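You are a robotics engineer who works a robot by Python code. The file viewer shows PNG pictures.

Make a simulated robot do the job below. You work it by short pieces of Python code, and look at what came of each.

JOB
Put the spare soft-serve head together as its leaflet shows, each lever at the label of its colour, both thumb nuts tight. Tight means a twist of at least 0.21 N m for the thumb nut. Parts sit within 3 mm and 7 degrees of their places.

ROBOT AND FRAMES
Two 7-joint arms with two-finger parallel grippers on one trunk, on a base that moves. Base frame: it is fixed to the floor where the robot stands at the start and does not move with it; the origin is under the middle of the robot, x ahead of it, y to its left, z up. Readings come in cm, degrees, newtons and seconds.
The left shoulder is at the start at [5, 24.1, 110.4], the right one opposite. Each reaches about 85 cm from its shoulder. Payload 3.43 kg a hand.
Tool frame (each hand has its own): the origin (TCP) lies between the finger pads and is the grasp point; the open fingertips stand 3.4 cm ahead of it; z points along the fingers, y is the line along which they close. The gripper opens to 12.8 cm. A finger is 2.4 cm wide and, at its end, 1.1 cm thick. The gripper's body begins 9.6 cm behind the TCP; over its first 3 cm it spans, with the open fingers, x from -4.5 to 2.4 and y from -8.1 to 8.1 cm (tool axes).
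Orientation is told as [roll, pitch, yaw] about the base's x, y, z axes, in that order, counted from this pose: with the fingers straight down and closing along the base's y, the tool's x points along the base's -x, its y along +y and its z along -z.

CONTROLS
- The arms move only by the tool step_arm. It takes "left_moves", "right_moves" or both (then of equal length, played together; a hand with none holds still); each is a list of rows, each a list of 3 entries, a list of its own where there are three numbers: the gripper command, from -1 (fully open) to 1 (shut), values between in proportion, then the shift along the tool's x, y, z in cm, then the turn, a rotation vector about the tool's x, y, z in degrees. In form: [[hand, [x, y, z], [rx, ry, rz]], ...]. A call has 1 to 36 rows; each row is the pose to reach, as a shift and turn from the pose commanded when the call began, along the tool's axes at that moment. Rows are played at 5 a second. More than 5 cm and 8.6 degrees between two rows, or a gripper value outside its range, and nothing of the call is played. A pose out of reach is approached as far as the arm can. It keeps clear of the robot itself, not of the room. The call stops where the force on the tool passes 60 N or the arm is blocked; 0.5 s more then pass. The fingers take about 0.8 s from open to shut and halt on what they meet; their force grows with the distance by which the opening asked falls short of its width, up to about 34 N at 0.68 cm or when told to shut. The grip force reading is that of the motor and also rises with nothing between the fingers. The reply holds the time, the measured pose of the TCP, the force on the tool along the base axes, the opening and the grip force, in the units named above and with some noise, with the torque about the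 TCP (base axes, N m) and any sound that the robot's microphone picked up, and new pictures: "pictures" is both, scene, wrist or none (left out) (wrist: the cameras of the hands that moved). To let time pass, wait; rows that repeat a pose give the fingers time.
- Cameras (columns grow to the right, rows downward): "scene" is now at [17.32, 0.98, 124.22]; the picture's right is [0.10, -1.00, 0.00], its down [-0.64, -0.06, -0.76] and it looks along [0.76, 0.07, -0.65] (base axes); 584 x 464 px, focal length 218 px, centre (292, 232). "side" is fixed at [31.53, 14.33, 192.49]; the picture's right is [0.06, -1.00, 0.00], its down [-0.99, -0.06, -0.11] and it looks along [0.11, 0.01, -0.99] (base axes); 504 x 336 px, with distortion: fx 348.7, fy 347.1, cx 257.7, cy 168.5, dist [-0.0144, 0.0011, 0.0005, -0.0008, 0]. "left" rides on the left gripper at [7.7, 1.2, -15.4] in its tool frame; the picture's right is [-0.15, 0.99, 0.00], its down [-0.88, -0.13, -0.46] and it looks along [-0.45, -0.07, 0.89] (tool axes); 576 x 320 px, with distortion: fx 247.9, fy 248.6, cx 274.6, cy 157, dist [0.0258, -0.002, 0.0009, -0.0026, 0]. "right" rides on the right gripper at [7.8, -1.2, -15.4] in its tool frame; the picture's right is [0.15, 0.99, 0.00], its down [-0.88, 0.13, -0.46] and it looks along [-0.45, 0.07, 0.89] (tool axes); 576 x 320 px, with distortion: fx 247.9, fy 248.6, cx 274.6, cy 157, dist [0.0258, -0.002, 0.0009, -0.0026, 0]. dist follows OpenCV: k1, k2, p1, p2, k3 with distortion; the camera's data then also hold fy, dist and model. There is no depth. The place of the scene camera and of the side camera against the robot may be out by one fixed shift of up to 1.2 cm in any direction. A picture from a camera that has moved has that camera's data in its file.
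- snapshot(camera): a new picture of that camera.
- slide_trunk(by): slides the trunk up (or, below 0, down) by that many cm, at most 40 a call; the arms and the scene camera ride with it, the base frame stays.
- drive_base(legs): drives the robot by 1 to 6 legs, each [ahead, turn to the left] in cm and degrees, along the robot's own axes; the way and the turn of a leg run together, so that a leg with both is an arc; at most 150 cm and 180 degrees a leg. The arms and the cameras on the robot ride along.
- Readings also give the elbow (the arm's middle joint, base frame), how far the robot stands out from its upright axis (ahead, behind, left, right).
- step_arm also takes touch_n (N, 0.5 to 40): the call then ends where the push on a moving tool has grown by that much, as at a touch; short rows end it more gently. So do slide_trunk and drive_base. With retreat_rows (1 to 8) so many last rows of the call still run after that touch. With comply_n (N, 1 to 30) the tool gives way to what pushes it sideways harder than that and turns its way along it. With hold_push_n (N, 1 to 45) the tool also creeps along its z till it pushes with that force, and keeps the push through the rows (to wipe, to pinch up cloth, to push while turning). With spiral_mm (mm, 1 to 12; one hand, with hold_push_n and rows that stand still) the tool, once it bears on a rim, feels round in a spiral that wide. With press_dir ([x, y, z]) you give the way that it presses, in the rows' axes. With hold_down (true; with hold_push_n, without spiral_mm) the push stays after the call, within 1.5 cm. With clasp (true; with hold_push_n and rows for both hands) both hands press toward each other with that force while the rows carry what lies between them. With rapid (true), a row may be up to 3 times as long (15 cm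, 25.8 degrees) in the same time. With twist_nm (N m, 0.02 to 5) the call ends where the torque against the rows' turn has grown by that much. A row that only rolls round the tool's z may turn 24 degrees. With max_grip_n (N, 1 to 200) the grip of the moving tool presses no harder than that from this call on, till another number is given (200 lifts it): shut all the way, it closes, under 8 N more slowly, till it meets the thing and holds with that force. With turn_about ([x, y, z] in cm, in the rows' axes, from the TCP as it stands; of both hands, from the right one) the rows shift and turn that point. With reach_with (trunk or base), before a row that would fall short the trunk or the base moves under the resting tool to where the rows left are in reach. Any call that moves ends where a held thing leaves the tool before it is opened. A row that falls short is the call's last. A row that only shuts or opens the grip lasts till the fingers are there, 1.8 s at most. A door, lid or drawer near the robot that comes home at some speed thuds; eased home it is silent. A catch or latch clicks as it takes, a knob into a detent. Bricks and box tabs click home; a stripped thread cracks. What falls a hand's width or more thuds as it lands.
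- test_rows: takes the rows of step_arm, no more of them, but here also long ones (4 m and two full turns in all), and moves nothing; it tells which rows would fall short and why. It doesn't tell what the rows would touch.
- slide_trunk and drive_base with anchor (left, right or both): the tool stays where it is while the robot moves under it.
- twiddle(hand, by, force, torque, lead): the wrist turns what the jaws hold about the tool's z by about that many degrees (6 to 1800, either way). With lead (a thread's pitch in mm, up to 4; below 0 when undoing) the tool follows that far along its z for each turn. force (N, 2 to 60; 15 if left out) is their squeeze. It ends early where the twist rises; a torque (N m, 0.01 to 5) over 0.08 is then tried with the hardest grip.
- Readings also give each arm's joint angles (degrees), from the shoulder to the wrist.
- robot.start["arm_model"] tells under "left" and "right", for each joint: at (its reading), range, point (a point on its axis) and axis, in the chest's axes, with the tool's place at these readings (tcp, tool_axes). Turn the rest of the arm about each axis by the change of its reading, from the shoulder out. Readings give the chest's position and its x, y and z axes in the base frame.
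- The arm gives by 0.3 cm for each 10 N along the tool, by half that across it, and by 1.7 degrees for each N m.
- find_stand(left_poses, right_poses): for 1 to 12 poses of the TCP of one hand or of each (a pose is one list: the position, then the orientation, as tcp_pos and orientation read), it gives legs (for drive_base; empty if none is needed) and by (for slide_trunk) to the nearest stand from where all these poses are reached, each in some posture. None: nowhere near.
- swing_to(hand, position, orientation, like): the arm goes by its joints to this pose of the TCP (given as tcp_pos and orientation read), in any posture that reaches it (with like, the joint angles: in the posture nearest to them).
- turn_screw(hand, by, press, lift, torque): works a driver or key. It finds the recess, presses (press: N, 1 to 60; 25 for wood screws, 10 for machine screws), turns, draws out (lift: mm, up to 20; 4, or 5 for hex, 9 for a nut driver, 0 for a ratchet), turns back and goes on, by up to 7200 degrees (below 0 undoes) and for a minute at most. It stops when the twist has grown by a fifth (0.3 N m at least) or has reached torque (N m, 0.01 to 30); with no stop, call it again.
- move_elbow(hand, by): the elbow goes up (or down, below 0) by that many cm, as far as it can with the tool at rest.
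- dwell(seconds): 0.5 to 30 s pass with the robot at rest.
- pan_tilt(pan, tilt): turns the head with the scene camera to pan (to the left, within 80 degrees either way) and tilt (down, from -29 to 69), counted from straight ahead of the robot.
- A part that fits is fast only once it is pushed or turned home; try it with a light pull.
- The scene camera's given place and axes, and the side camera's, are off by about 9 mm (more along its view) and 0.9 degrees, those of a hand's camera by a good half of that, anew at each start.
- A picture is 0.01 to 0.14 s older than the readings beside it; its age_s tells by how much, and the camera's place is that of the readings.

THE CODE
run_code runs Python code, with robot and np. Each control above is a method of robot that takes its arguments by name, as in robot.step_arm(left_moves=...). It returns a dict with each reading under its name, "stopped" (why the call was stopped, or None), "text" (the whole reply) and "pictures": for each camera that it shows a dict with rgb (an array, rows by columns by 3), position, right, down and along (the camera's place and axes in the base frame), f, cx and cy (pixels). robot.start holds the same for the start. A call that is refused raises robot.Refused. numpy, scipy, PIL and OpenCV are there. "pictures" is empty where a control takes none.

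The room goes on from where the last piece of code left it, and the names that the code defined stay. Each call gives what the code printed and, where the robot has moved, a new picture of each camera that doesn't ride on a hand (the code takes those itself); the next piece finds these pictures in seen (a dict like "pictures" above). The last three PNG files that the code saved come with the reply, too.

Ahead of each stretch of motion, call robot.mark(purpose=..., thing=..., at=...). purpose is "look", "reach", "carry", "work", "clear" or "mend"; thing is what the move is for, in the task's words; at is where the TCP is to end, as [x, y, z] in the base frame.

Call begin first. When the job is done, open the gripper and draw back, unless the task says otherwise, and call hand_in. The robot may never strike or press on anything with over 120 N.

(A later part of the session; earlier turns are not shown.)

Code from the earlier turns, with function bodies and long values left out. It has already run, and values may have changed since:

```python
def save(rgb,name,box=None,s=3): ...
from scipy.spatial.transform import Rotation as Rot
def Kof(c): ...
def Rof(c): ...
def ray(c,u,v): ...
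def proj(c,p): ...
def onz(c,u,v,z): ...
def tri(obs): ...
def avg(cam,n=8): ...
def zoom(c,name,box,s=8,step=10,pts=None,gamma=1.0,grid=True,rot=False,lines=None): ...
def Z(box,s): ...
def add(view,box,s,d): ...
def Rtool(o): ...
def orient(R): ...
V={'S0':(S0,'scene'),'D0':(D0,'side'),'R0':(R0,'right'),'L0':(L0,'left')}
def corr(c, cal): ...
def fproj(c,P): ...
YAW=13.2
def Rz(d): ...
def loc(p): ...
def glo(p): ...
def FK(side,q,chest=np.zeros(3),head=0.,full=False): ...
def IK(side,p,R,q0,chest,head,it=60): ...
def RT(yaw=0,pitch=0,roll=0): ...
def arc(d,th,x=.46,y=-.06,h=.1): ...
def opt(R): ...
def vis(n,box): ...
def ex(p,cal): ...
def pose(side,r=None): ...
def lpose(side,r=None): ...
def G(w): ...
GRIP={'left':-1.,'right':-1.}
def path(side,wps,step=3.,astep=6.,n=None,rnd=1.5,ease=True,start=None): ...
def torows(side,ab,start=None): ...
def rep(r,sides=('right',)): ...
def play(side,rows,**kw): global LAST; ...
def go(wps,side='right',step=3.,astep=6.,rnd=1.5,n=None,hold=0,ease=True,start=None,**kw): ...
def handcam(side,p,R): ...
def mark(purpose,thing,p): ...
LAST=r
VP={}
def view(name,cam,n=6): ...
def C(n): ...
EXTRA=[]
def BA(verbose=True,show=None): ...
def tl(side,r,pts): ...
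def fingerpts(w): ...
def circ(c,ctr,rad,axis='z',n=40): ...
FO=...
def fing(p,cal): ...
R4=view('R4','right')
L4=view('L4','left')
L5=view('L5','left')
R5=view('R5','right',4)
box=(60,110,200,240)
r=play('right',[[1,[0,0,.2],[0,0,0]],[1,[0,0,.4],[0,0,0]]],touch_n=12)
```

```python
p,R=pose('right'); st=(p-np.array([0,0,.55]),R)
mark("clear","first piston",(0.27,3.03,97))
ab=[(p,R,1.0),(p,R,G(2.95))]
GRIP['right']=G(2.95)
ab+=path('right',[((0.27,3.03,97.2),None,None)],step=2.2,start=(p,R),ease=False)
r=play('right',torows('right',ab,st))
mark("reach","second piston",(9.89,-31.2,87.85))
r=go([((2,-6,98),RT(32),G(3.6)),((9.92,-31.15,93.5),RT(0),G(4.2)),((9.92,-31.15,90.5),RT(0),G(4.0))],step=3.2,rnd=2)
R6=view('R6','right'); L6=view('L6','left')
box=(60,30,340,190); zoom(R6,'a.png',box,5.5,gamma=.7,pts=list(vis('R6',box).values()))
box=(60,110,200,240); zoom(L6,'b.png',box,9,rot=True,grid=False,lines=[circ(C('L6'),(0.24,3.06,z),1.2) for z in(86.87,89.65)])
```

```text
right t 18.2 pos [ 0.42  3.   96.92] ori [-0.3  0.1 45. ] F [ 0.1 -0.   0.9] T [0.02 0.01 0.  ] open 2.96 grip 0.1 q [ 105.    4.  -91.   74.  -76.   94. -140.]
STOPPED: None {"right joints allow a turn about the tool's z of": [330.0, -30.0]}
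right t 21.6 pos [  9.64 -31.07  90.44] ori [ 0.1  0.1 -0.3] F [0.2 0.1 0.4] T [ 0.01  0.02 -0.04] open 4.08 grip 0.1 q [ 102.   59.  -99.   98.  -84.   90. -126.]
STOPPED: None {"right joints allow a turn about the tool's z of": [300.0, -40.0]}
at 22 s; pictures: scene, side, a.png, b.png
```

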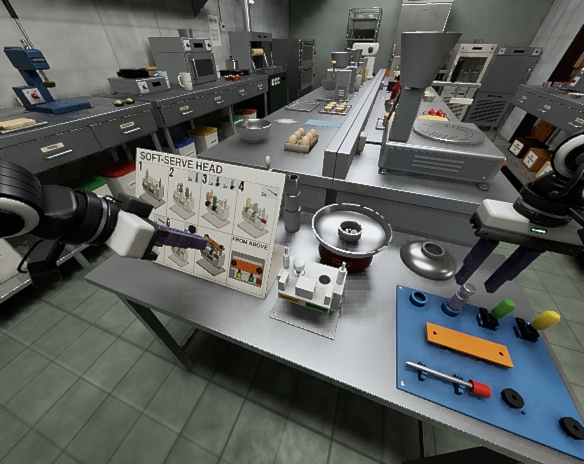

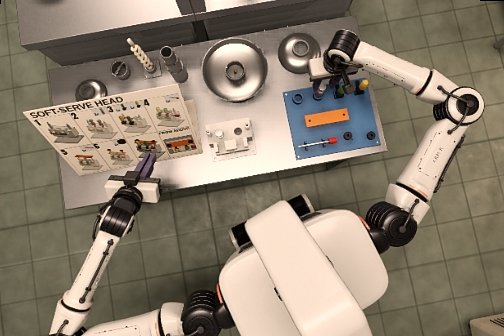

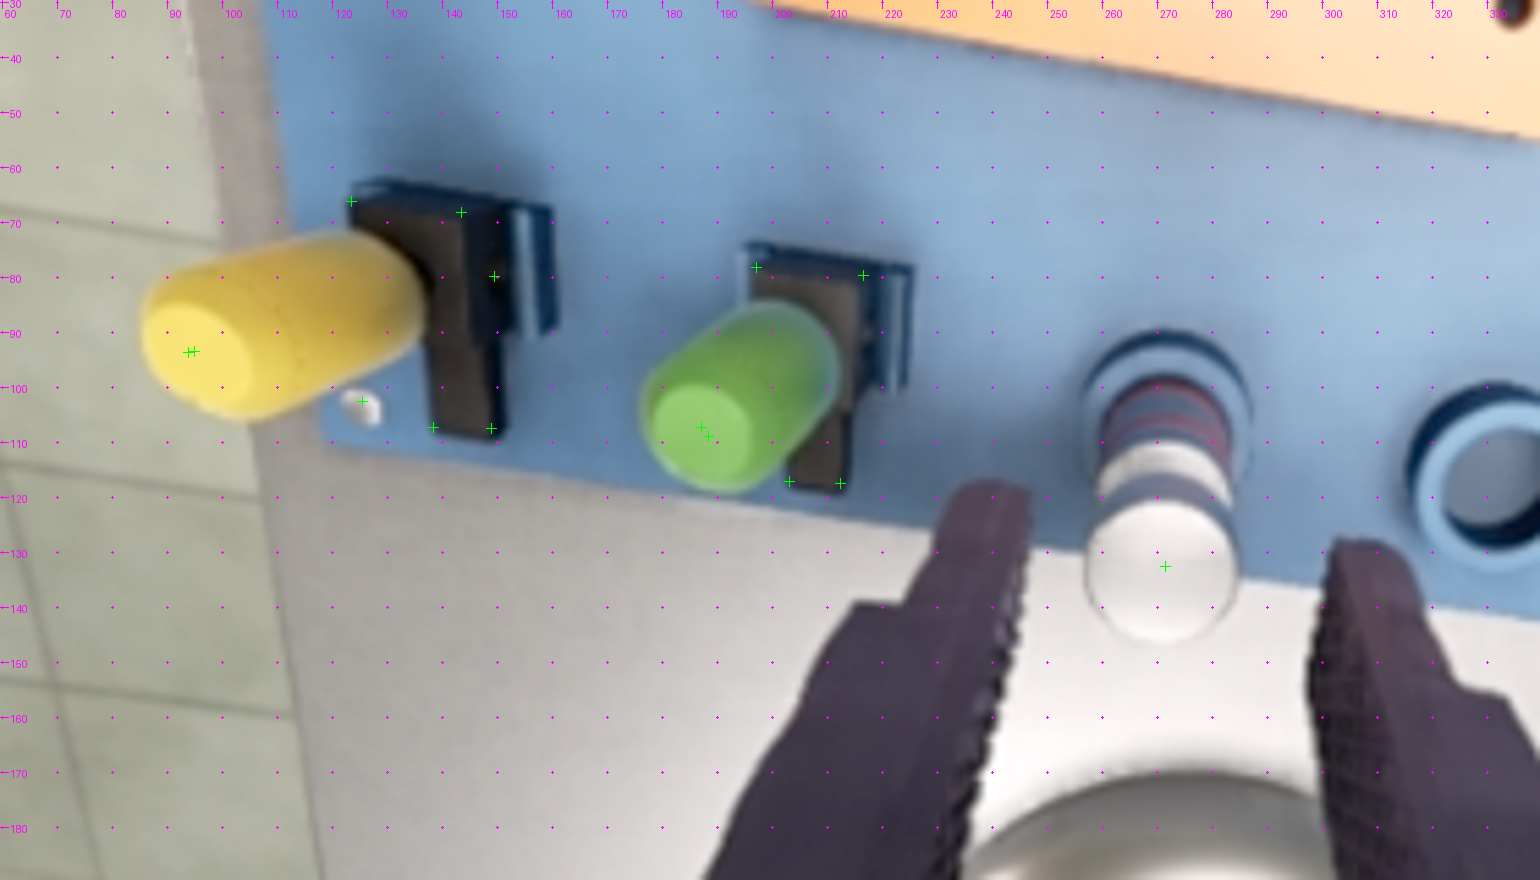

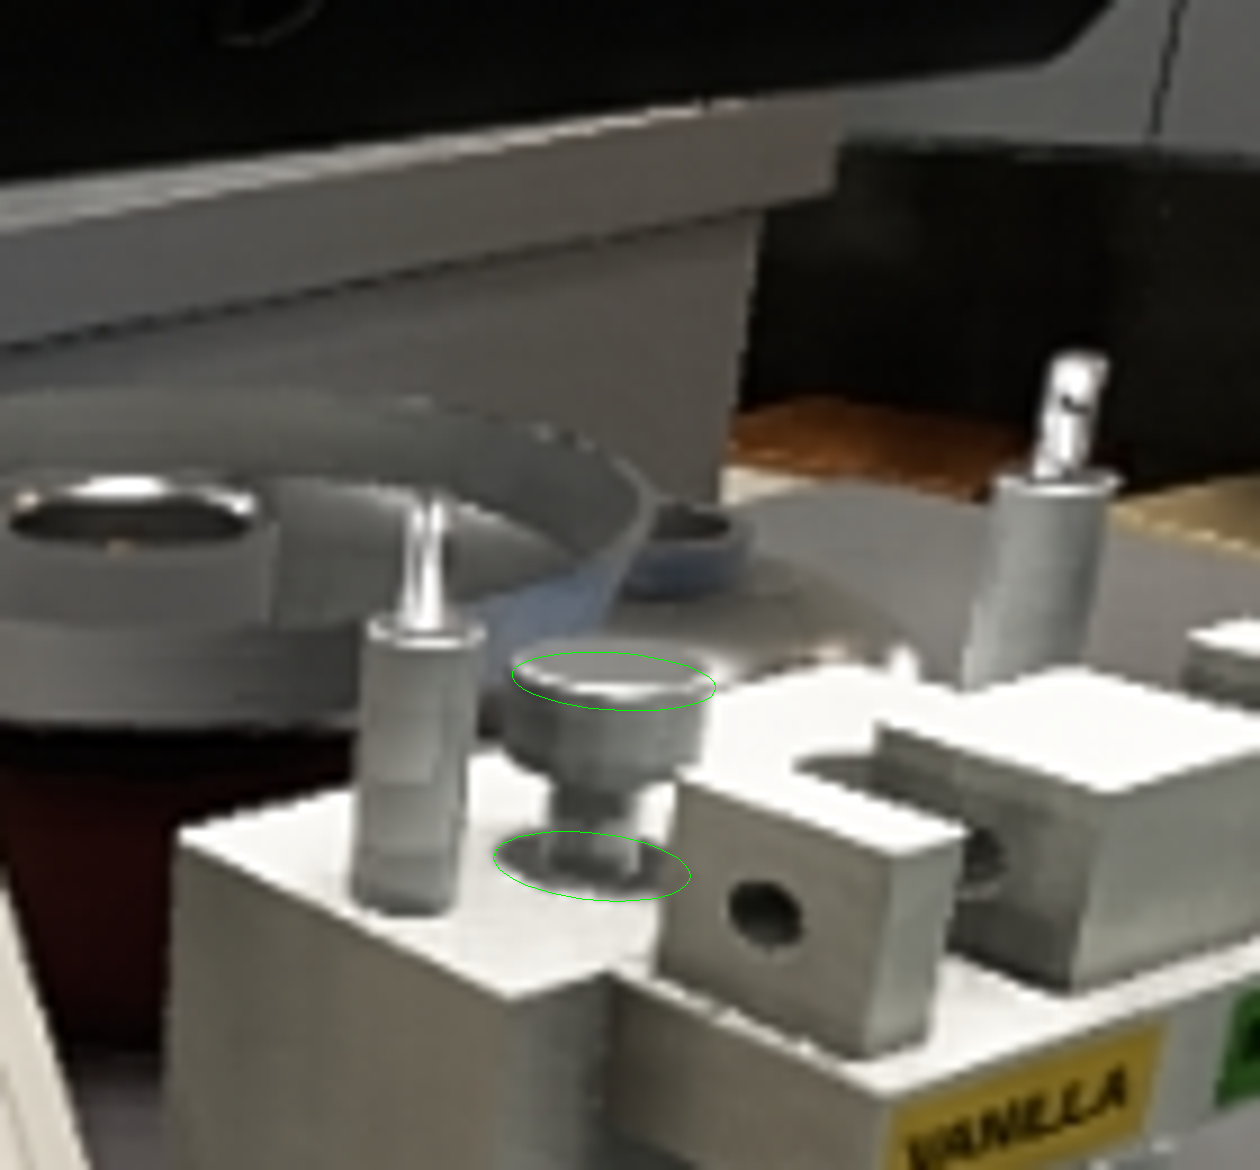

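```python
add('R6',(60,30),5.5,dict(p2=(1161,572),y2=(198,354),g2=(702,438),tBR=(362,407)))
CMD={'right':pose('right'),'left':pose('left')}; GAIN=[.6]
def blend(side,k):
    p,R=CMD[side]; pm,Rm=pose(side)
    CMD[side]=(p+k*(pm-p),R@Rot.from_rotvec(k*Rot.from_matrix(R.T@Rm).as_rotvec()).as_matrix())
def play(side,rows,**kw):
    global LAST
    r=robot.step_arm(**{side+'_moves':rows},**kw); LAST=r; GRIP[side]=rows[-1][0]
    p,R=CMD[side]; CMD[side]=(p+R@np.array(rows[-1][1]),R@Rot.from_rotvec(np.radians(rows[-1][2])).as_matrix())
    pm,Rm=pose(side); rep(r,(side,))
    print('   meas-cmd',((pm-CMD[side][0])@Rz(YAW)).round(2),np.degrees(Rot.from_matrix(Rm@CMD[side][1].T).as_rotvec()).round(2))
    if r['stopped'] or kw.get('hold_push_n') or kw.get('comply_n'): CMD[side]=(pm,Rm)
    elif np.linalg.norm(r[side+'_ft_force'])<2.5: blend(side,GAIN[0]); GAIN[0]=max(.25,GAIN[0]*.75)
    return r
def rep(r,sides=('right',)):
    for s in sides:
        p,o=lpose(s,r); print(s,'t',r['clock'],'pos',p.round(2),'ori',o.round(1),'F',(np.array(r[s+'_ft_force'])@Rz(YAW)).round(1),'T',(np.array(r[s+'_torque'])@Rz(YAW)).round(2),'open',r[s+'_opening'],'grip',r[s+'_grip_force'],'q',np.round(r[s+'_joint angles']))
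    ex_={k:v for k,v in r.items() if k not in robot.start and 'joints allow' not in k}
    if r['stopped'] or ex_: print('STOPPED:',r['stopped'],ex_)
def go(wps,side='right',step=3.,astep=6.,rnd=1.5,n=None,hold=0,ease=True,pre=(),post=(),**kw):
    st=CMD[side]; ab=[]
    for g in pre: ab.append((st[0],st[1],g)); GRIP[side]=g
    ab+=path(side,wps,step,astep,n,rnd,ease,st); ab+=[ab[-1]]*hold
    for g in post: ab.append((ab[-1][0],ab[-1][1],g))
    return play(side,torows(side,ab,st),**kw)
mark("reach","second piston",(9.9,-31.22,87.9))
r=go([((9.9,-31.22,89.5),RT(0),G(3.7)),((9.9,-31.22,87.9),RT(0),G(3.4))],step=1.5,post=[1.0])
R7=view('R7','right',4); zoom(R7,'a.png',(190,60,370,200),7)
```

```text
right t 23.3 pos [ 10.12 -31.12  88.01] ori [0.1 0.1 0.2] F [0.2 0.4 0.5] T [-0.01  0.01 -0.01] open 2.28 grip 33.8 q [  99.   59. -100.   98.  -86.   88. -126.]
   meas-cmd [0.22 0.1  0.11] [0.07 0.12 0.2 ]
at 23 s; pictures: scene, side, a.png
```

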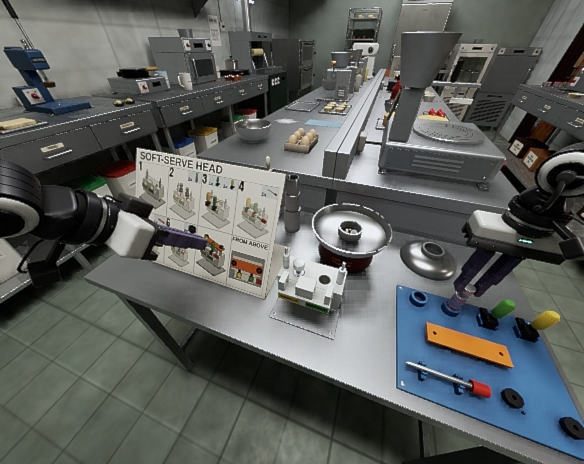

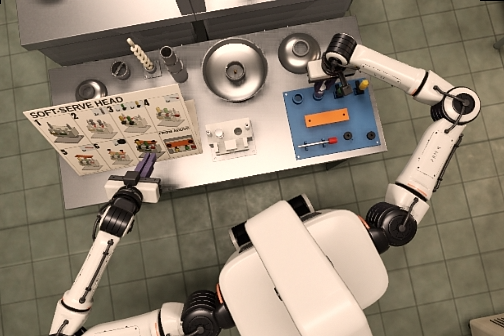

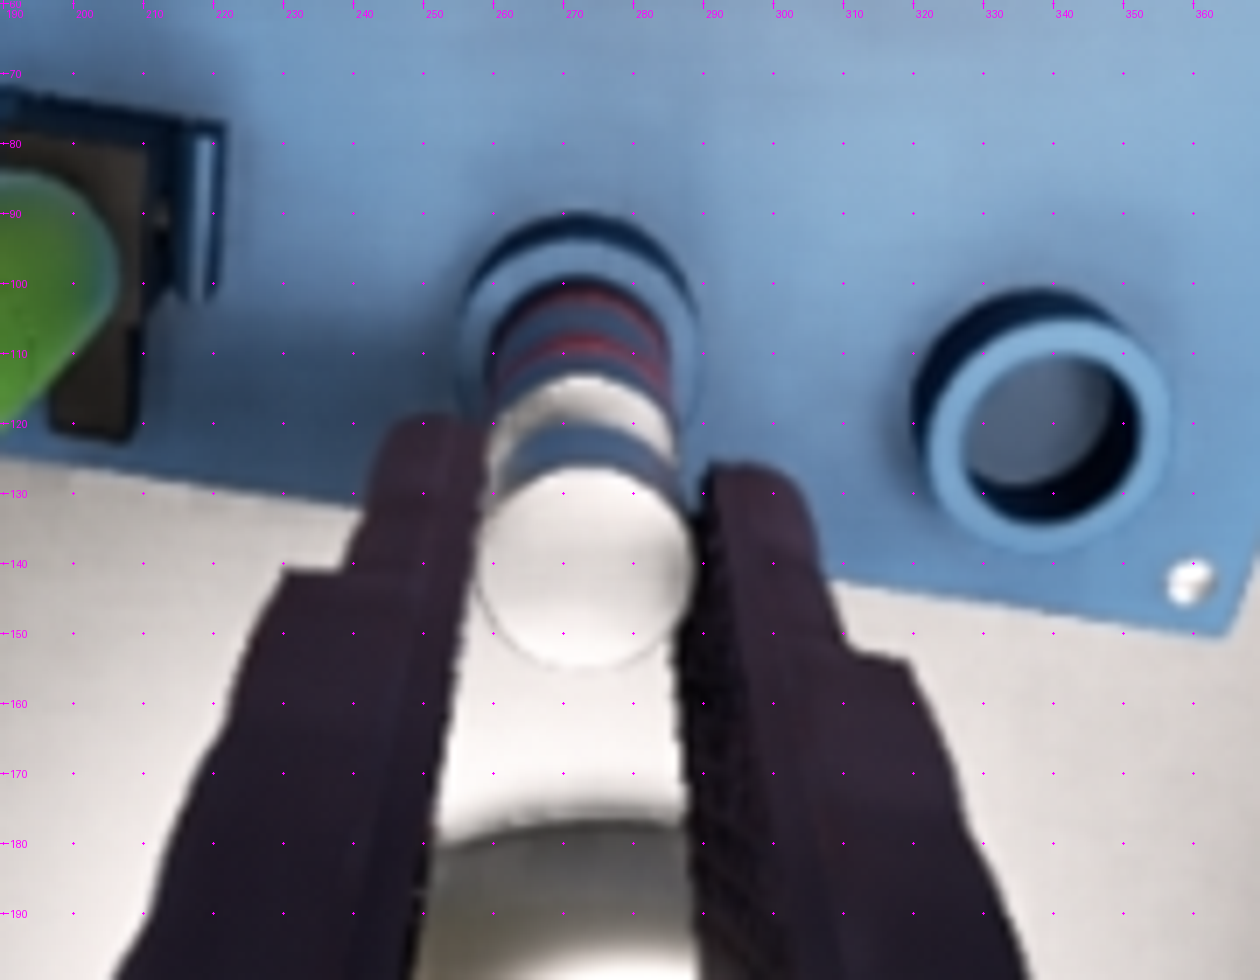

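```python
mark("carry","second piston",(0.36,-2.66,92.0))
r=go([((9.98,-31.2,92.5),RT(0),None),((8.5,-24,100.5),RT(-10),None),((5.0,-6.5,103),RT(-36),None),((2.2,-2.7,102.3),RT(-43),None),((0.36,-2.66,101.3),RT(-45),None),((0.36,-2.66,99.3),RT(-45),None)],step=2.8,rnd=1.5)
R8=view('R8','right'); L8=view('L8','left')
box=(190,0,400,165); zoom(R8,'a.png',box,7,gamma=1.5,pts=list(vis('R8',box).values()),lines=[circ(C('R8'),(0.25,-2.55,z),1.2) for z in(86.87,90.3,92.7)])
box=(70,140,130,235); zoom(L8,'b.png',box,14,lines=[circ(C('L8'),(0.25,-2.55,z),1.2) for z in(86.87,88.4,90.3,92.7,94.0)])
```

```text
right t 27.3 pos [ 0.3  -2.67 99.02] ori [  0.3   0.1 -45. ] F [-0.2  0.7 -0.5] T [ 0.    0.   -0.02] open 2.28 grip 34.1 q [111.  15. -95.  86. -70.  91. -49.]
   meas-cmd [-0.06 -0.01 -0.28] [ 0.31 -0.07 -0.  ]
at 27 s; pictures: scene, side, a.png, b.png
```

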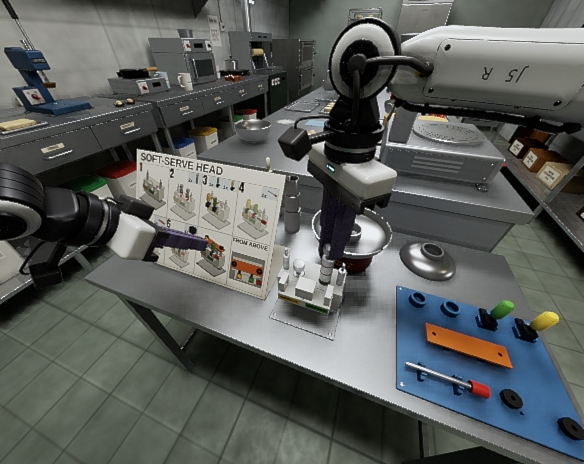

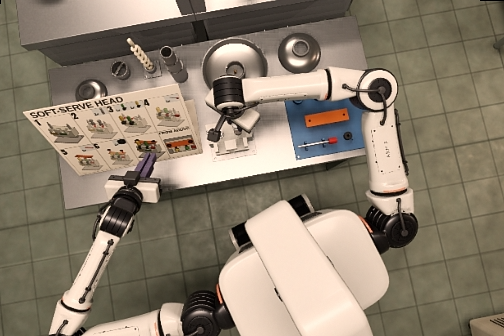

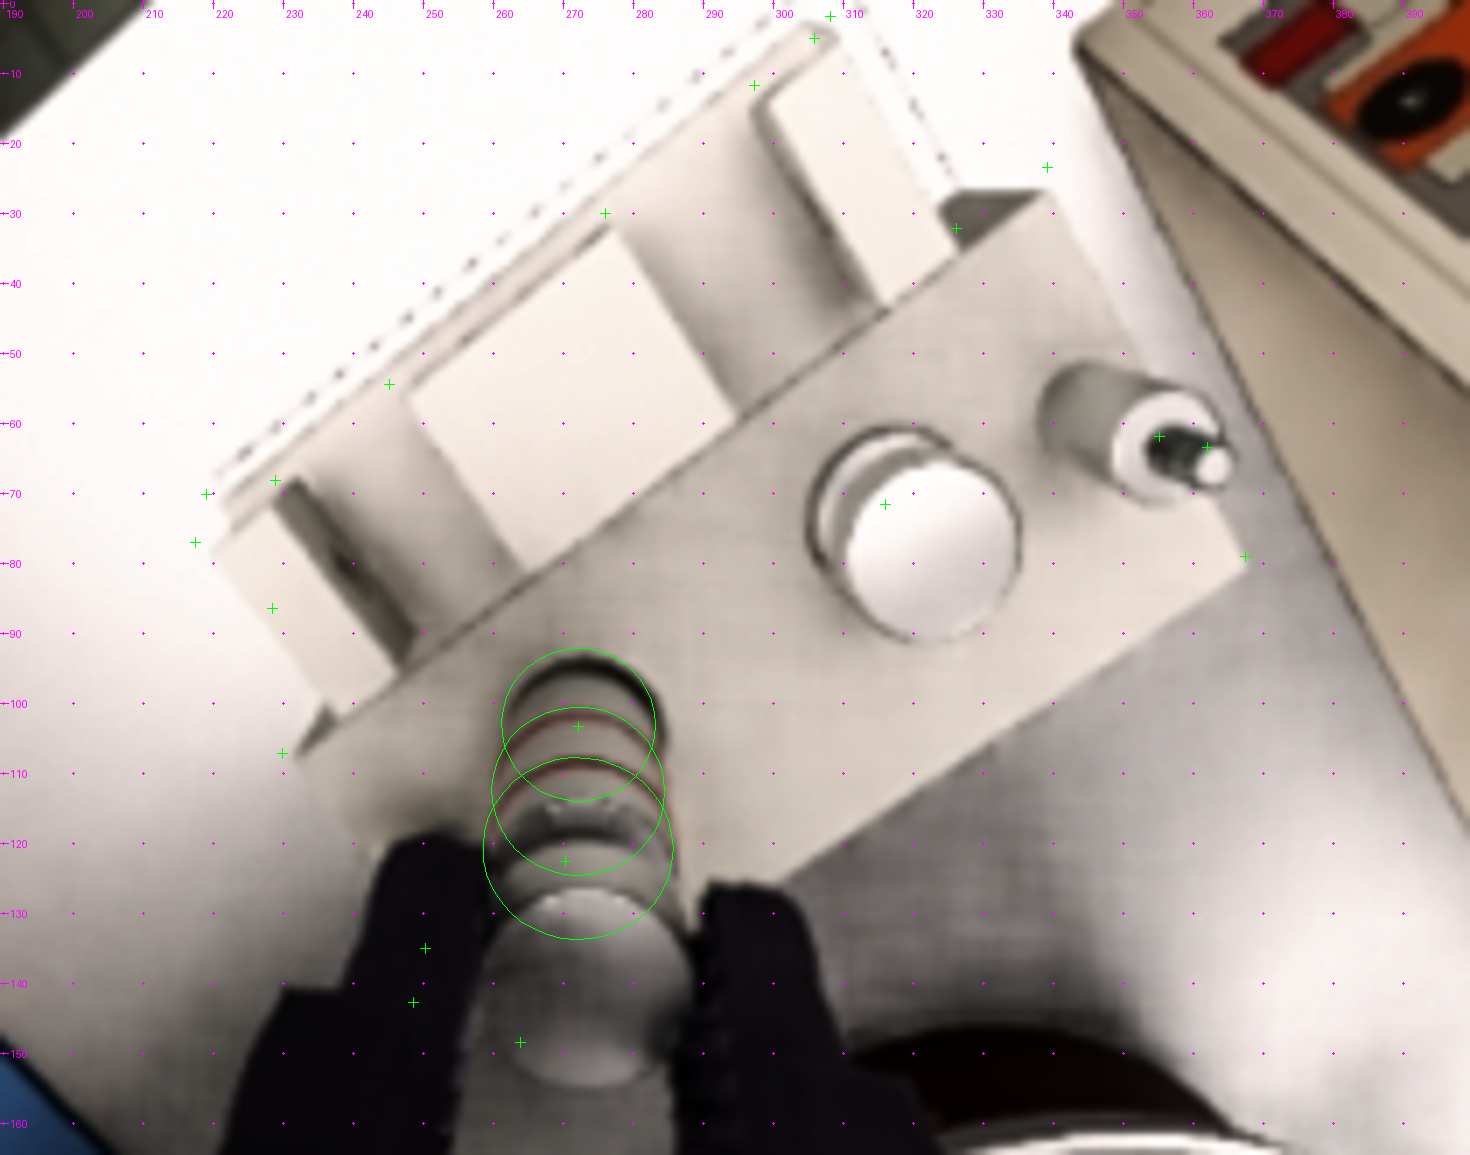

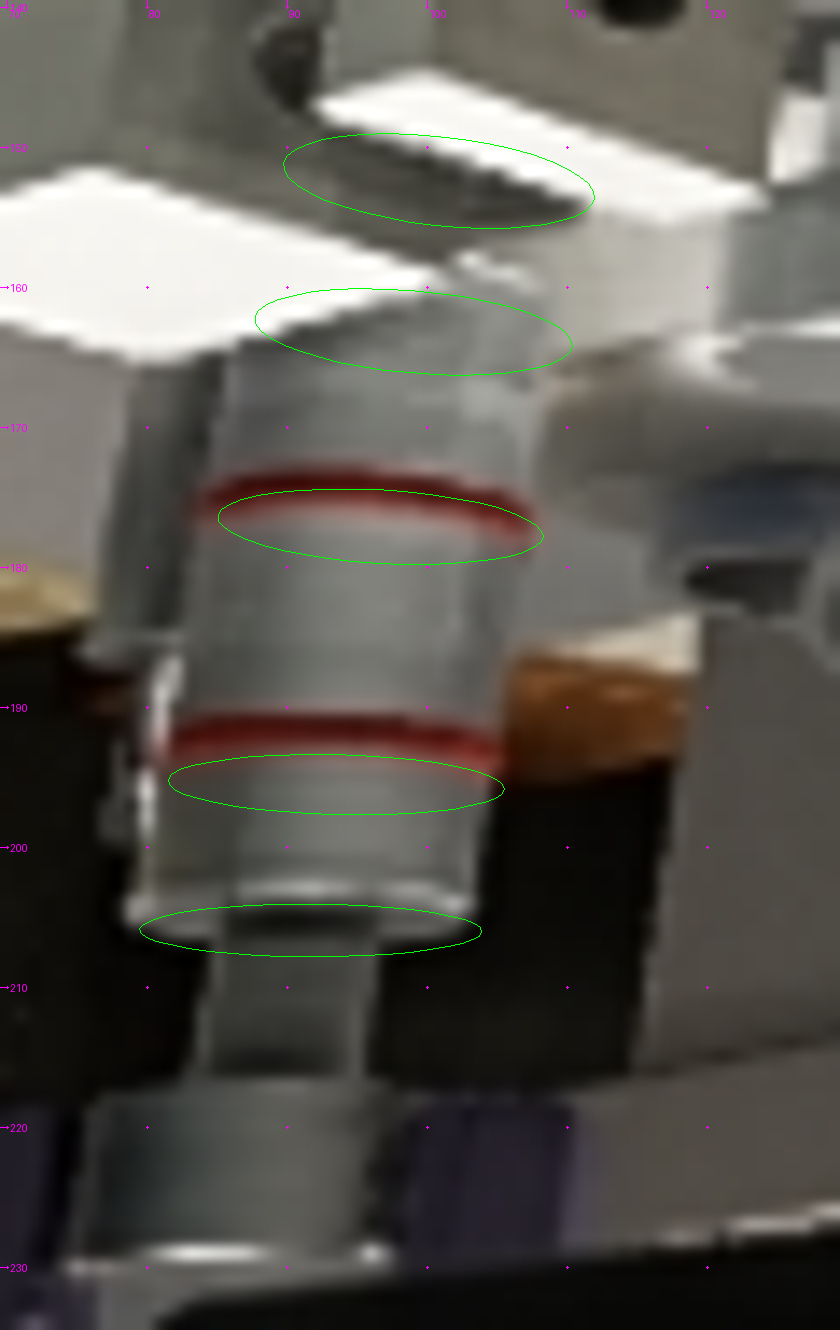

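```python
for v in VP:
    if V[v][1]=='right':
        p,R=pose('right',VP[v]); c=V[v][0]
        print(v,(R.T@(c['position']-p)).round(3),(Rof(c)@R).round(4).ravel(),VP[v]['chest position'],c['age_s'])
add('R8',(190,0),7,dict(bFR=(293,762),bFL=(1051,188),bBL=(1249,571),poL=(1167,448),sL=(1213,466),mFR=(405,398),mFL=(614,226),lFR=(765,102),lBL=(962,248),rFR=(210,555),shR=(219,504)))
BA(show=['p1','p2','boL','boR','hL','g2','y2','poL','poR','holeR','tBL','bFL','bBL','mFR','bFR','sL'])
```

```text
R2 [  7.646  -1.206 -15.575] [ 0.146  0.989 -0.    -0.882  0.13  -0.454 -0.449  0.066  0.891] [12.6, 3.15, 110.34] 0.036
R3 [  7.572  -1.349 -15.322] [ 0.145  0.989  0.002 -0.881  0.13  -0.455 -0.451  0.064  0.89 ] [12.65, 3.14, 110.65] 0.037
R4 [  7.812  -1.2   -15.337] [ 0.144  0.99  -0.001 -0.881  0.128 -0.456 -0.451  0.066  0.89 ] [12.5, 3.26, 110.23] 0.039
R5 [  7.588  -1.208 -15.529] [ 0.143  0.99  -0.002 -0.882  0.127 -0.454 -0.449  0.067  0.891] [12.65, 3.2, 110.38] 0.037
R6 [  7.662  -1.241 -15.339] [ 0.148  0.989  0.002 -0.879  0.133 -0.457 -0.452  0.066  0.889] [12.81, 3.15, 110.17] 0.025
R7 [  7.819  -1.139 -15.348] [ 0.143  0.99   0.002 -0.88   0.128 -0.457 -0.452  0.064  0.89 ] [12.8, 3.15, 110.17] 0.043
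R8 [  7.563  -1.144 -15.483] [ 0.147  0.989 -0.003 -0.88   0.13  -0.457 -0.451  0.069  0.89 ] [12.62, 3.25, 110.55] 0.044
cost 123.39394461067462 687
scene [-1.309  0.518  0.331 -0.316  0.942 -0.09 ] +- [0.09 0.13 0.12 0.16 0.12 0.09]
side [-0.589  0.415  0.427 -0.46  -0.186  0.617] +- [0.51 0.5  0.27 0.26 0.26 0.12]
right [ 0.116 -0.192  0.875 -0.307  0.289 -0.756] +- [0.04 0.04 0.06 0.09 0.08 0.07]
left [ 0.021  0.291 -0.446 -0.653 -0.13  -0.385] +- [0.07 0.1  0.08 0.11 0.07 0.08]
S0 [ 0.197  0.089 -0.284 -0.114 -0.031  0.044]
D0 [-0.001  0.     0.    -0.003 -0.001  0.004]
R0 [ 0.043  0.007 -0.022  0.014  0.048  0.02 ]
L0 [ 0.004  0.024  0.01  -0.085  0.018 -0.024]
S1 [-0.002  0.     0.002  0.005  0.007 -0.003]
L1 [-0.01   0.006 -0.007  0.001 -0.052  0.007]
R1 [-0.007  0.018  0.02  -0.065 -0.029 -0.007]
R2 [-0.01   0.01   0.025 -0.014  0.007  0.02 ]
L2 [ 0.009 -0.008  0.003  0.018  0.039 -0.005]
R4 [-0.025  0.014  0.001 -0.013 -0.021 -0.022]
R6 [-0.001 -0.02  -0.014  0.026 -0.005 -0.001]
R8 [-0.042 -0.049 -0.036  0.071 -0.037 -0.017]
bBL [ 4.13  6.99 86.83] +- [0.05 0.05 0.07] S0:0.9 D0:0.3 R0:0.6 L2:0.2 R8:0.2
bFL [-2.08  7.03 86.81] +- [0.05 0.04 0.07] S1:0.4 L1:0.3 L2:0.1 R8:0.2
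bFR [-2.06 -6.56 86.81] +- [0.04 0.03 0.07] S0:0.1 D0:0.2 L0:0.1 S1:0.2 R1:0.1 L1:0.4 R2:0.3 R4:0.4 R8:0.2
boL [ 0.31  3.04 86.82] +- [0.06 0.05 0.07] D0:0.1 L0:0.2 S1:0.1 L1:0.1 L2:0.1
boR [ 0.3  -2.59 86.83] +- [0.04 0.04 0.07] D0:0.3 L0:0.1 S1:0.1 R1:0.3 R4:0.2
g2 [  9.05 -38.26  85.21] +- [0.06 0.05 0.12] R1:0.3 S1:0.4 R2:0.3 R6:0.5
hL [  1.46 -26.45  78.66] +- [0.04 0.04 0.08] S0:0.1 D0:0.0 R0:0.1 L0:0.2 S1:0.2 R1:0.2 L1:0.1 R2:0.1 L2:0.2
holeR [-3.95 -4.85 88.41] +- [0.08 0.13 0.19] R1:0.1 R0:0.1
mFR [-5.25 -1.47 89.6 ] +- [0.04 0.03 0.07] S0:0.4 D0:0.4 L0:0.2 R0:0.3 S1:0.1 L1:0.3 L2:0.3 R4:0.1 R8:0.5
p1 [  9.96 -24.24  85.55] +- [0.05 0.04 0.08] S0:0.2 D0:0.1 R0:0.9 S1:0.3 R1:0.3 L1:0.4 R2:0.0 L2:0.2
p2 [  9.97 -31.27  85.55] +- [0.05 0.04 0.08] S0:0.6 D0:0.2 S1:0.3 L1:0.1 R2:0.3 L2:0.4 R6:0.2
poL [ 0.74  6.03 90.76] +- [0.04 0.04 0.07] S0:0.3 L0:0.2 R0:0.2 S1:0.6 L1:0.4 L2:0.1 R8:0.1
poR [ 0.74 -5.58 90.74] +- [0.04 0.04 0.07] S0:0.2 L0:0.3 S1:0.1 R1:0.3 L2:0.6 R4:0.2
sL [ 0.69  6.03 92.62] +- [0.05 0.05 0.09] S0:0.2 R0:0.2 R8:0.1
tBL [ 12.5  -20.72  76.67] +- [0.07 0.05 0.1 ] S0:0.2 D0:0.3 R0:0.2 L0:0.0 S1:0.6 R1:0.1 L1:0.1 R2:0.3
y2 [  9.03 -45.24  85.22] +- [0.07 0.07 0.12] R1:0.1 S1:0.2 R2:0.3 R6:0.3
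at 27 s; pictures: none, as the robot has not moved
```

```python
for v in V:
    if V[v][1] in('left','scene') and v[1:] not in('0',): print(v,V[v][0]['position'],V[v][0]['along'], VP[v]['left_tcp_pos'] if v in VP else '')
```

```text
S1 [ 27.38  12.32 124.21] [ 0.632  0.426 -0.648] 
L1 [ 27.45  30.53 133.78] [ 0.429  0.156 -0.89 ] 
L2 [ 25.62  48.5  100.85] [ 0.93  -0.082 -0.358] [41.74, 47.13, 94.48]
S2 [ 27.39  12.31 124.3 ] [ 0.632  0.426 -0.647] [41.74, 47.13, 94.48]
L4 [ 25.63  48.49 100.85] [ 0.93  -0.082 -0.359] [41.75, 47.12, 94.47]
S4 [ 27.4   12.32 124.18] [ 0.632  0.426 -0.648] [41.75, 47.12, 94.47]
L5 [ 25.58  48.46 100.9 ] [ 0.93  -0.082 -0.358] [41.71, 47.15, 94.55]
L6 [ 25.63  48.49 100.86] [ 0.93  -0.082 -0.359] [41.77, 47.11, 94.59]
L8 [ 25.63  48.5  100.85] [ 0.93  -0.082 -0.359] [41.78, 47.12, 94.58]
at 27 s; pictures: none, as the robot has not moved
```

```python
OFF=np.array([7.72,-1.21,-15.41])
Ms=Rot.from_matrix(np.array([Rot.from_matrix(Rof(V[v][0])@pose('right',VP[v])[1]).as_matrix() for v in VP if V[v][1]=='right'])).mean().as_matrix()
def cpose(c):
    R=Rot.from_matrix(Rof(c).T@Ms).as_matrix(); return np.array(c['position'])-R@OFF,R
pose0=pose
def pose(side,r=None):
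    if side=='right' and (r is None or r is LAST): return cpose(robot.snapshot(camera='right')['pictures']['right'])
    return pose0(side,r)
def fing(p,cal):
    r=[]
    for w,v,uv in FO:
        pp,RR=cpose(V[v][0])
        pts=np.array([[x,s*(w/2+.09),3.4] for s in(-1,1) for x in(1.13,-1.13)])@RR.T+pp
        r.append(((fproj(corr(V[v][0],cal['right']),pts)-np.array(uv))/.7).ravel())
    return np.concatenate(r)
EXTRA[:]=[fing]
BA(show=['p1','p2','boL','boR','hL','g2','y2','poL','poR','holeR'])
for v in VP:
    if V[v][1]=='right': p,R=cpose(V[v][0]); print(v,loc(p).round(2),orient(Rz(-YAW)@R).round(2))
print('cmd',loc(CMD['right'][0]))
c=loc(CMD['right'][0])
mark("work","second piston into the right bore",(0.36,-2.6,92.0))
r=go([((c[0],c[1]+.07,98.4),RT(-45),None),((c[0],c[1]+.07,91.55),RT(-45),None)],step=.6,rnd=.3,touch_n=15)
L9=view('L9','left'); R9=view('R9','right',4)
box=(60,110,200,240); zoom(L9,'b.png',box,9,rot=True,grid=False); zoom(R9,'a.png',(170,20,400,200),6)
```

```text
cost 117.47120189441857 687
scene [-1.314  0.46   0.28  -0.324  0.939 -0.096] +- [0.09 0.13 0.12 0.16 0.12 0.09]
side [-0.601  0.403  0.348 -0.465 -0.18   0.61 ] +- [0.51 0.5  0.26 0.26 0.26 0.12]
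right [ 0.121 -0.16   0.804 -0.307  0.287 -0.763] +- [0.04 0.04 0.06 0.09 0.08 0.07]
left [ 0.036  0.351 -0.494 -0.627 -0.134 -0.4  ] +- [0.07 0.1  0.08 0.11 0.07 0.08]
S0 [ 0.203  0.087 -0.286 -0.114 -0.031  0.042]
D0 [-0.001  0.     0.    -0.003 -0.001  0.004]
R0 [ 0.041  0.007 -0.023  0.015  0.045  0.021]
L0 [ 0.003  0.021  0.002 -0.083  0.011 -0.026]
S1 [-0.002  0.     0.002  0.005  0.007 -0.003]
L1 [-0.011  0.002 -0.009  0.01  -0.058  0.01 ]
R1 [-0.007  0.018  0.021 -0.064 -0.028 -0.007]
R2 [-0.01   0.01   0.028 -0.014  0.006  0.02 ]
L2 [ 0.011 -0.003  0.006  0.01   0.048 -0.007]
R4 [-0.023  0.016  0.003 -0.015 -0.019 -0.022]
R6 [-0.002 -0.02  -0.013  0.025 -0.005 -0.002]
R8 [-0.044 -0.051 -0.036  0.074 -0.038 -0.018]
boL [ 0.31  3.05 86.89] +- [0.06 0.05 0.07] D0:0.1 L0:0.2 S1:0.1 L1:0.1 L2:0.1
boR [ 0.29 -2.58 86.9 ] +- [0.04 0.04 0.07] D0:0.2 L0:0.1 S1:0.1 R1:0.3 R4:0.2
g2 [  9.05 -38.26  85.28] +- [0.06 0.05 0.12] R1:0.3 S1:0.4 R2:0.3 R6:0.5
hL [  1.46 -26.45  78.73] +- [0.04 0.04 0.08] S0:0.1 D0:0.0 R0:0.1 L0:0.2 S1:0.2 R1:0.2 L1:0.0 R2:0.1 L2:0.2
holeR [-3.95 -4.85 88.49] +- [0.08 0.13 0.19] R1:0.1 R0:0.1
p1 [  9.95 -24.24  85.62] +- [0.05 0.04 0.08] S0:0.2 D0:0.1 R0:0.9 S1:0.3 R1:0.3 L1:0.4 R2:0.0 L2:0.2
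p2 [  9.96 -31.27  85.62] +- [0.05 0.04 0.08] S0:0.6 D0:0.2 S1:0.3 L1:0.1 R2:0.3 L2:0.4 R6:0.2
poL [ 0.74  6.04 90.83] +- [0.04 0.04 0.07] S0:0.3 L0:0.2 R0:0.2 S1:0.6 L1:0.4 L2:0.1 R8:0.1
poR [ 0.74 -5.58 90.81] +- [0.04 0.03 0.07] S0:0.2 L0:0.3 S1:0.1 R1:0.3 L2:0.6 R4:0.3
y2 [  9.03 -45.24  85.29] +- [0.07 0.07 0.12] R1:0.1 S1:0.2 R2:0.3 R6:0.3
R2 [  9.55 -24.43  93.12] [ 0.21 -0.18  0.32]
R3 [  9.98 -24.41  87.91] [-0.33  0.12 -0.2 ]
R4 [ 0.33  3.11 99.26] [ 0.24  0.17 45.02]
R5 [ 0.34  3.06 92.14] [-0.09 -0.28 45.09]
R6 [  9.72 -31.1   90.38] [ 0.01 -0.01 -0.11]
R7 [ 10.05 -31.09  87.96] [0.01 0.02 0.08]
R8 [ 0.5 -2.7 99.1] [  0.45   0.06 -44.9 ]
cmd [ 0.332 -2.662 99.174]
right t 31.0 pos [ 0.45 -2.61 92.11] ori [  0.1  -0.2 -44.9] F [ 0.  -1.1  8.2] T [-0.03  0.01 -0.03] open 2.28 grip 33.9 q [ 105.   15. -100.   89.  -75.   84.  -47.]
   meas-cmd [ 0.12 -0.02  0.56] [ 0.03 -0.2   0.06]
at 31 s; pictures: scene, side, b.png, a.png
```

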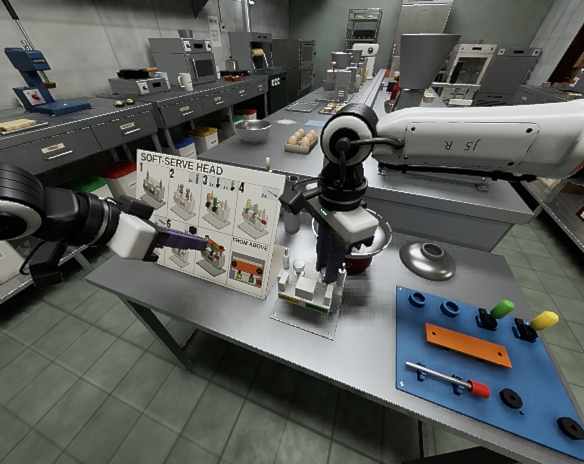

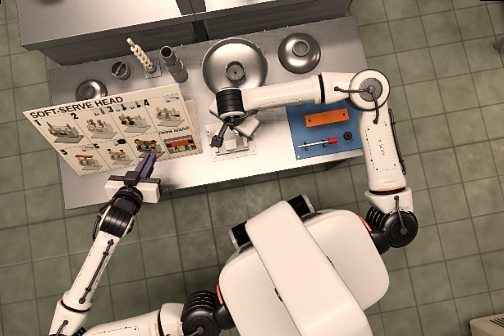

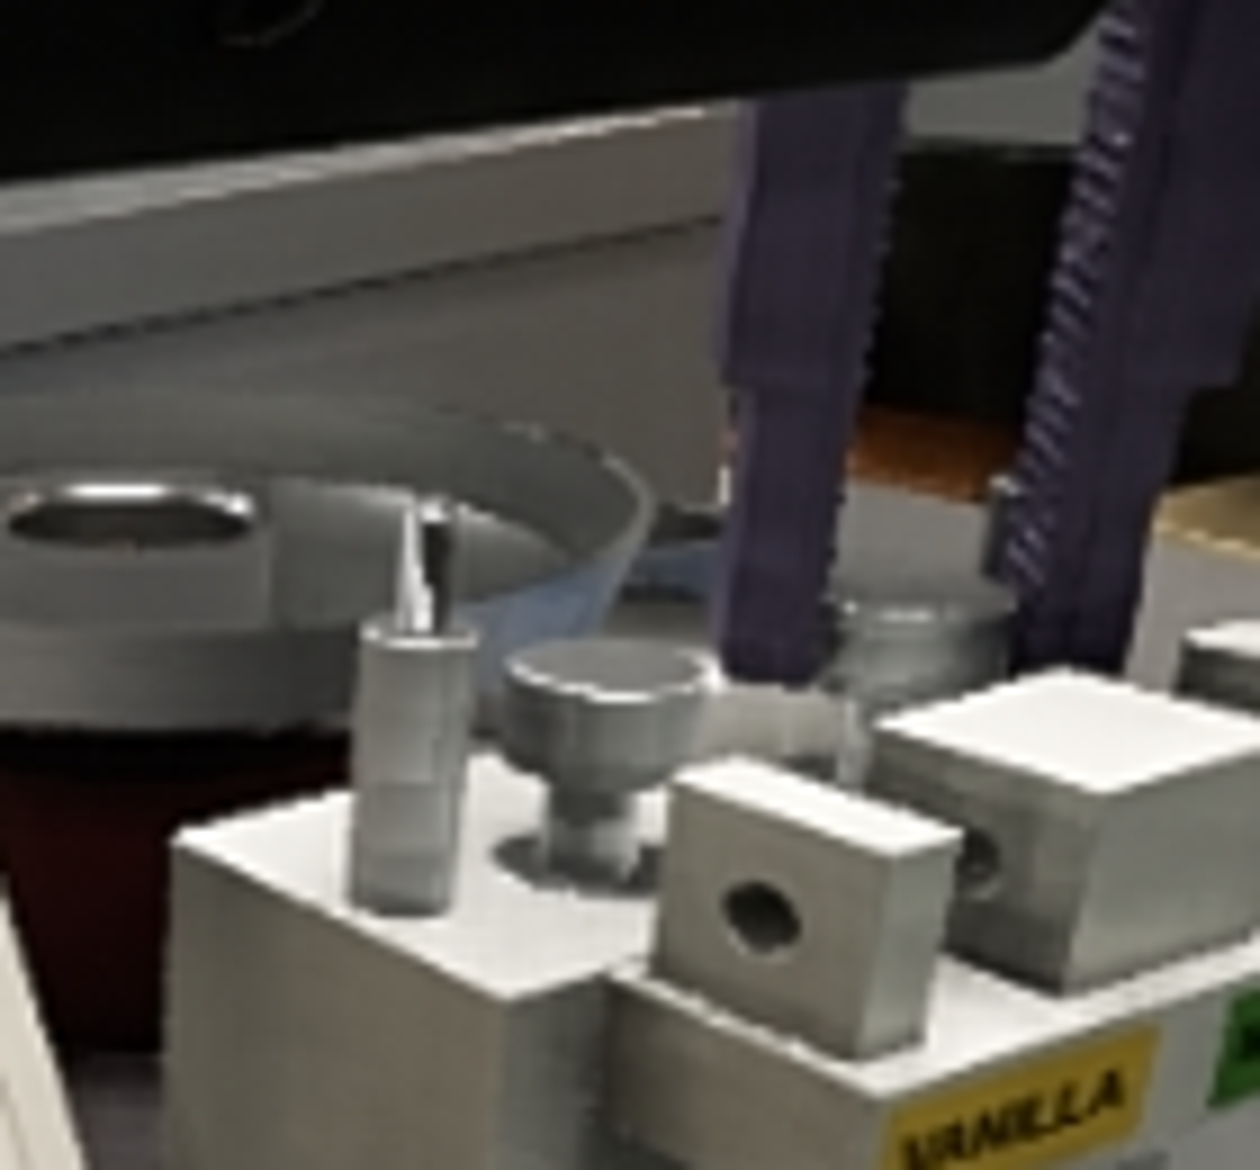

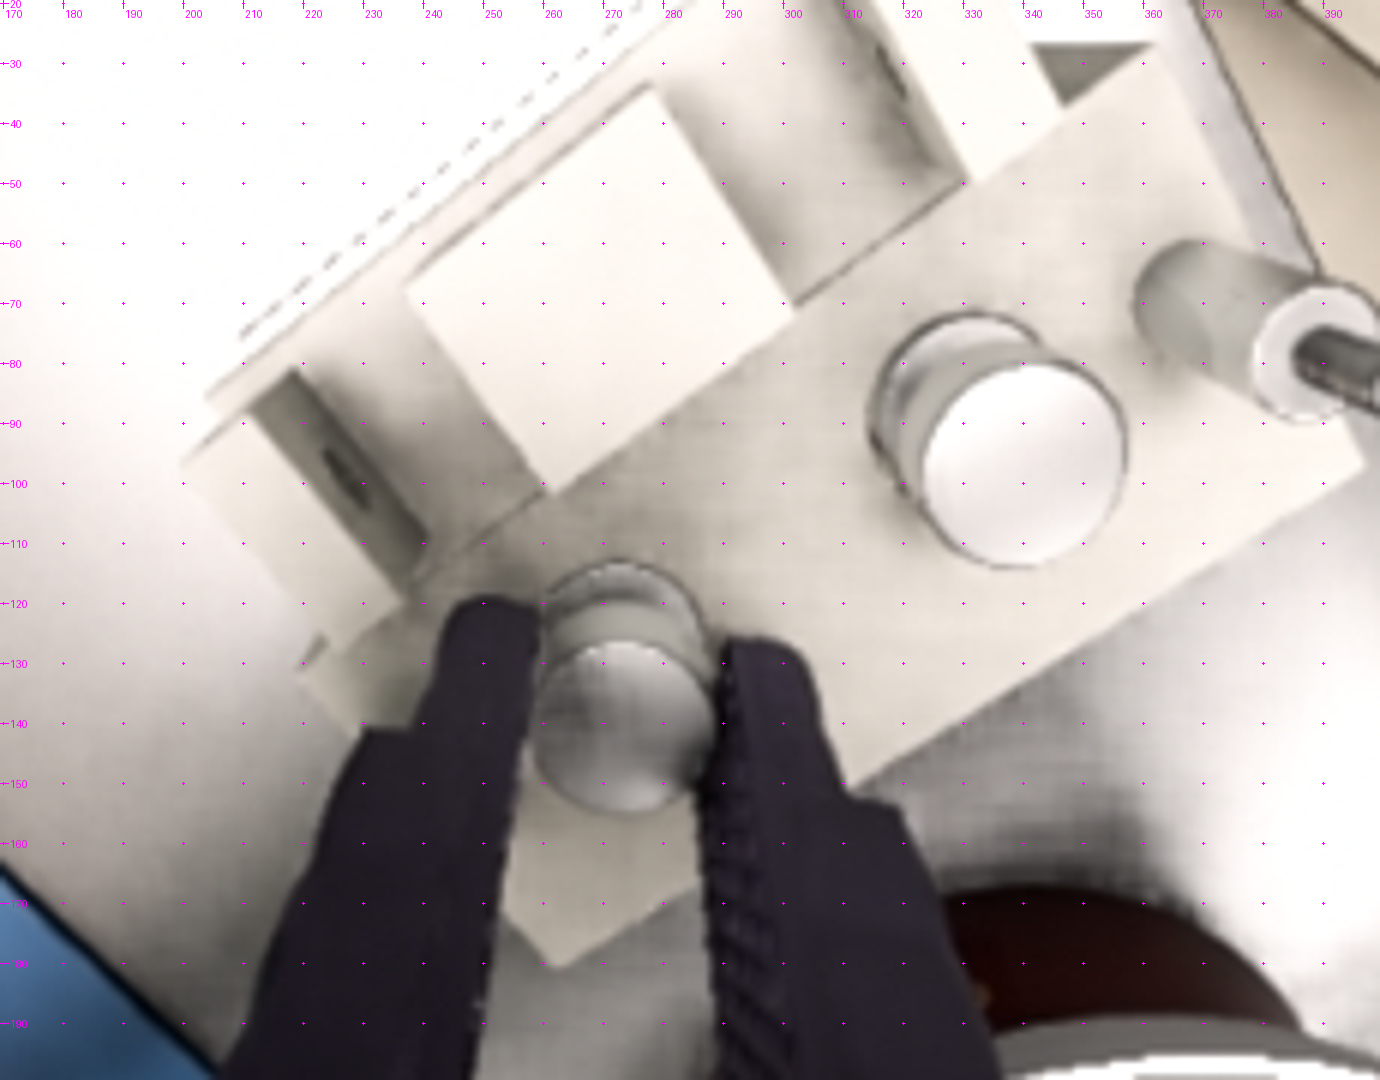

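```python
r=play('right',[[1,[0,0,.2],[0,0,0]],[1,[0,0,.35],[0,0,0]]],touch_n=12)
p,R=pose('right'); c=loc(p); print(c)
if abs(c[2]-92.1)<.15:
    mark("clear","second piston",(c[0],c[1],97))
    ab=[(p,R,1.0),(p,R,G(2.95))]; GRIP['right']=G(2.95)
    ab+=path('right',[((c[0],c[1],97.2),None,None)],step=2.2,start=(p,R),ease=False)
    r=play('right',torows('right',ab,CMD['right']))
    mark("reach","yellow lever",(9.03,-45.24,84.8))
    r=go([((2,-11,97.6),RT(-36),G(3.4)),((9.03,-45.24,93.5),RT(0),G(4.2)),((9.03,-45.24,90.2),RT(0),G(4.0))],step=3.4,rnd=2)
    R10=view('R10','right'); L10=view('L10','left')
    box=(215,50,385,160); zoom(R10,'a.png',box,9,gamma=.6,pts=list(vis('R10',box).values()))
    box=(20,110,190,210); zoom(L10,'b.png',box,9,rot=True,grid=False,lines=[circ(C('L10'),(0.3,b,89.8),1.2) for b in(3.05,-2.58)])
```

```text
right t 31.7 pos [ 0.43 -2.62 92.11] ori [  0.3  -0.2 -45. ] F [-0.5 -2.3 15.9] T [-0.04  0.03  0.02] open 2.28 grip 34.2 q [ 105.   15. -100.   90.  -75.   84.  -47.]
   meas-cmd [ 0.1  -0.03  0.91] [ 0.11 -0.3   0.04]
[ 0.434 -2.621 92.112]
right t 33.5 pos [ 0.65 -2.74 97.44] ori [  0.3  -0.  -45. ] F [-0.3 -0.2 -0.4] T [-0.    0.04  0.04] open 2.98 grip 0.1 q [109.  15. -96.  87. -71.  90. -49.]
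   meas-cmd [ 0.22 -0.12  0.24] [ 0.16  0.12 -0.  ]
right t 37.1 pos [  9.02 -45.25  90.4 ] ori [-0.1  0.2  0.1] F [-0.7  0.3 -0.2] T [-0.02  0.    0.04] open 4.06 grip 0.0 q [ 101.   77.  -97.   97.  -87.   94. -146.]
   meas-cmd [-0.01 -0.01  0.2 ] [-0.13  0.13  0.12]
at 37 s; pictures: scene, side, a.png, b.png
```

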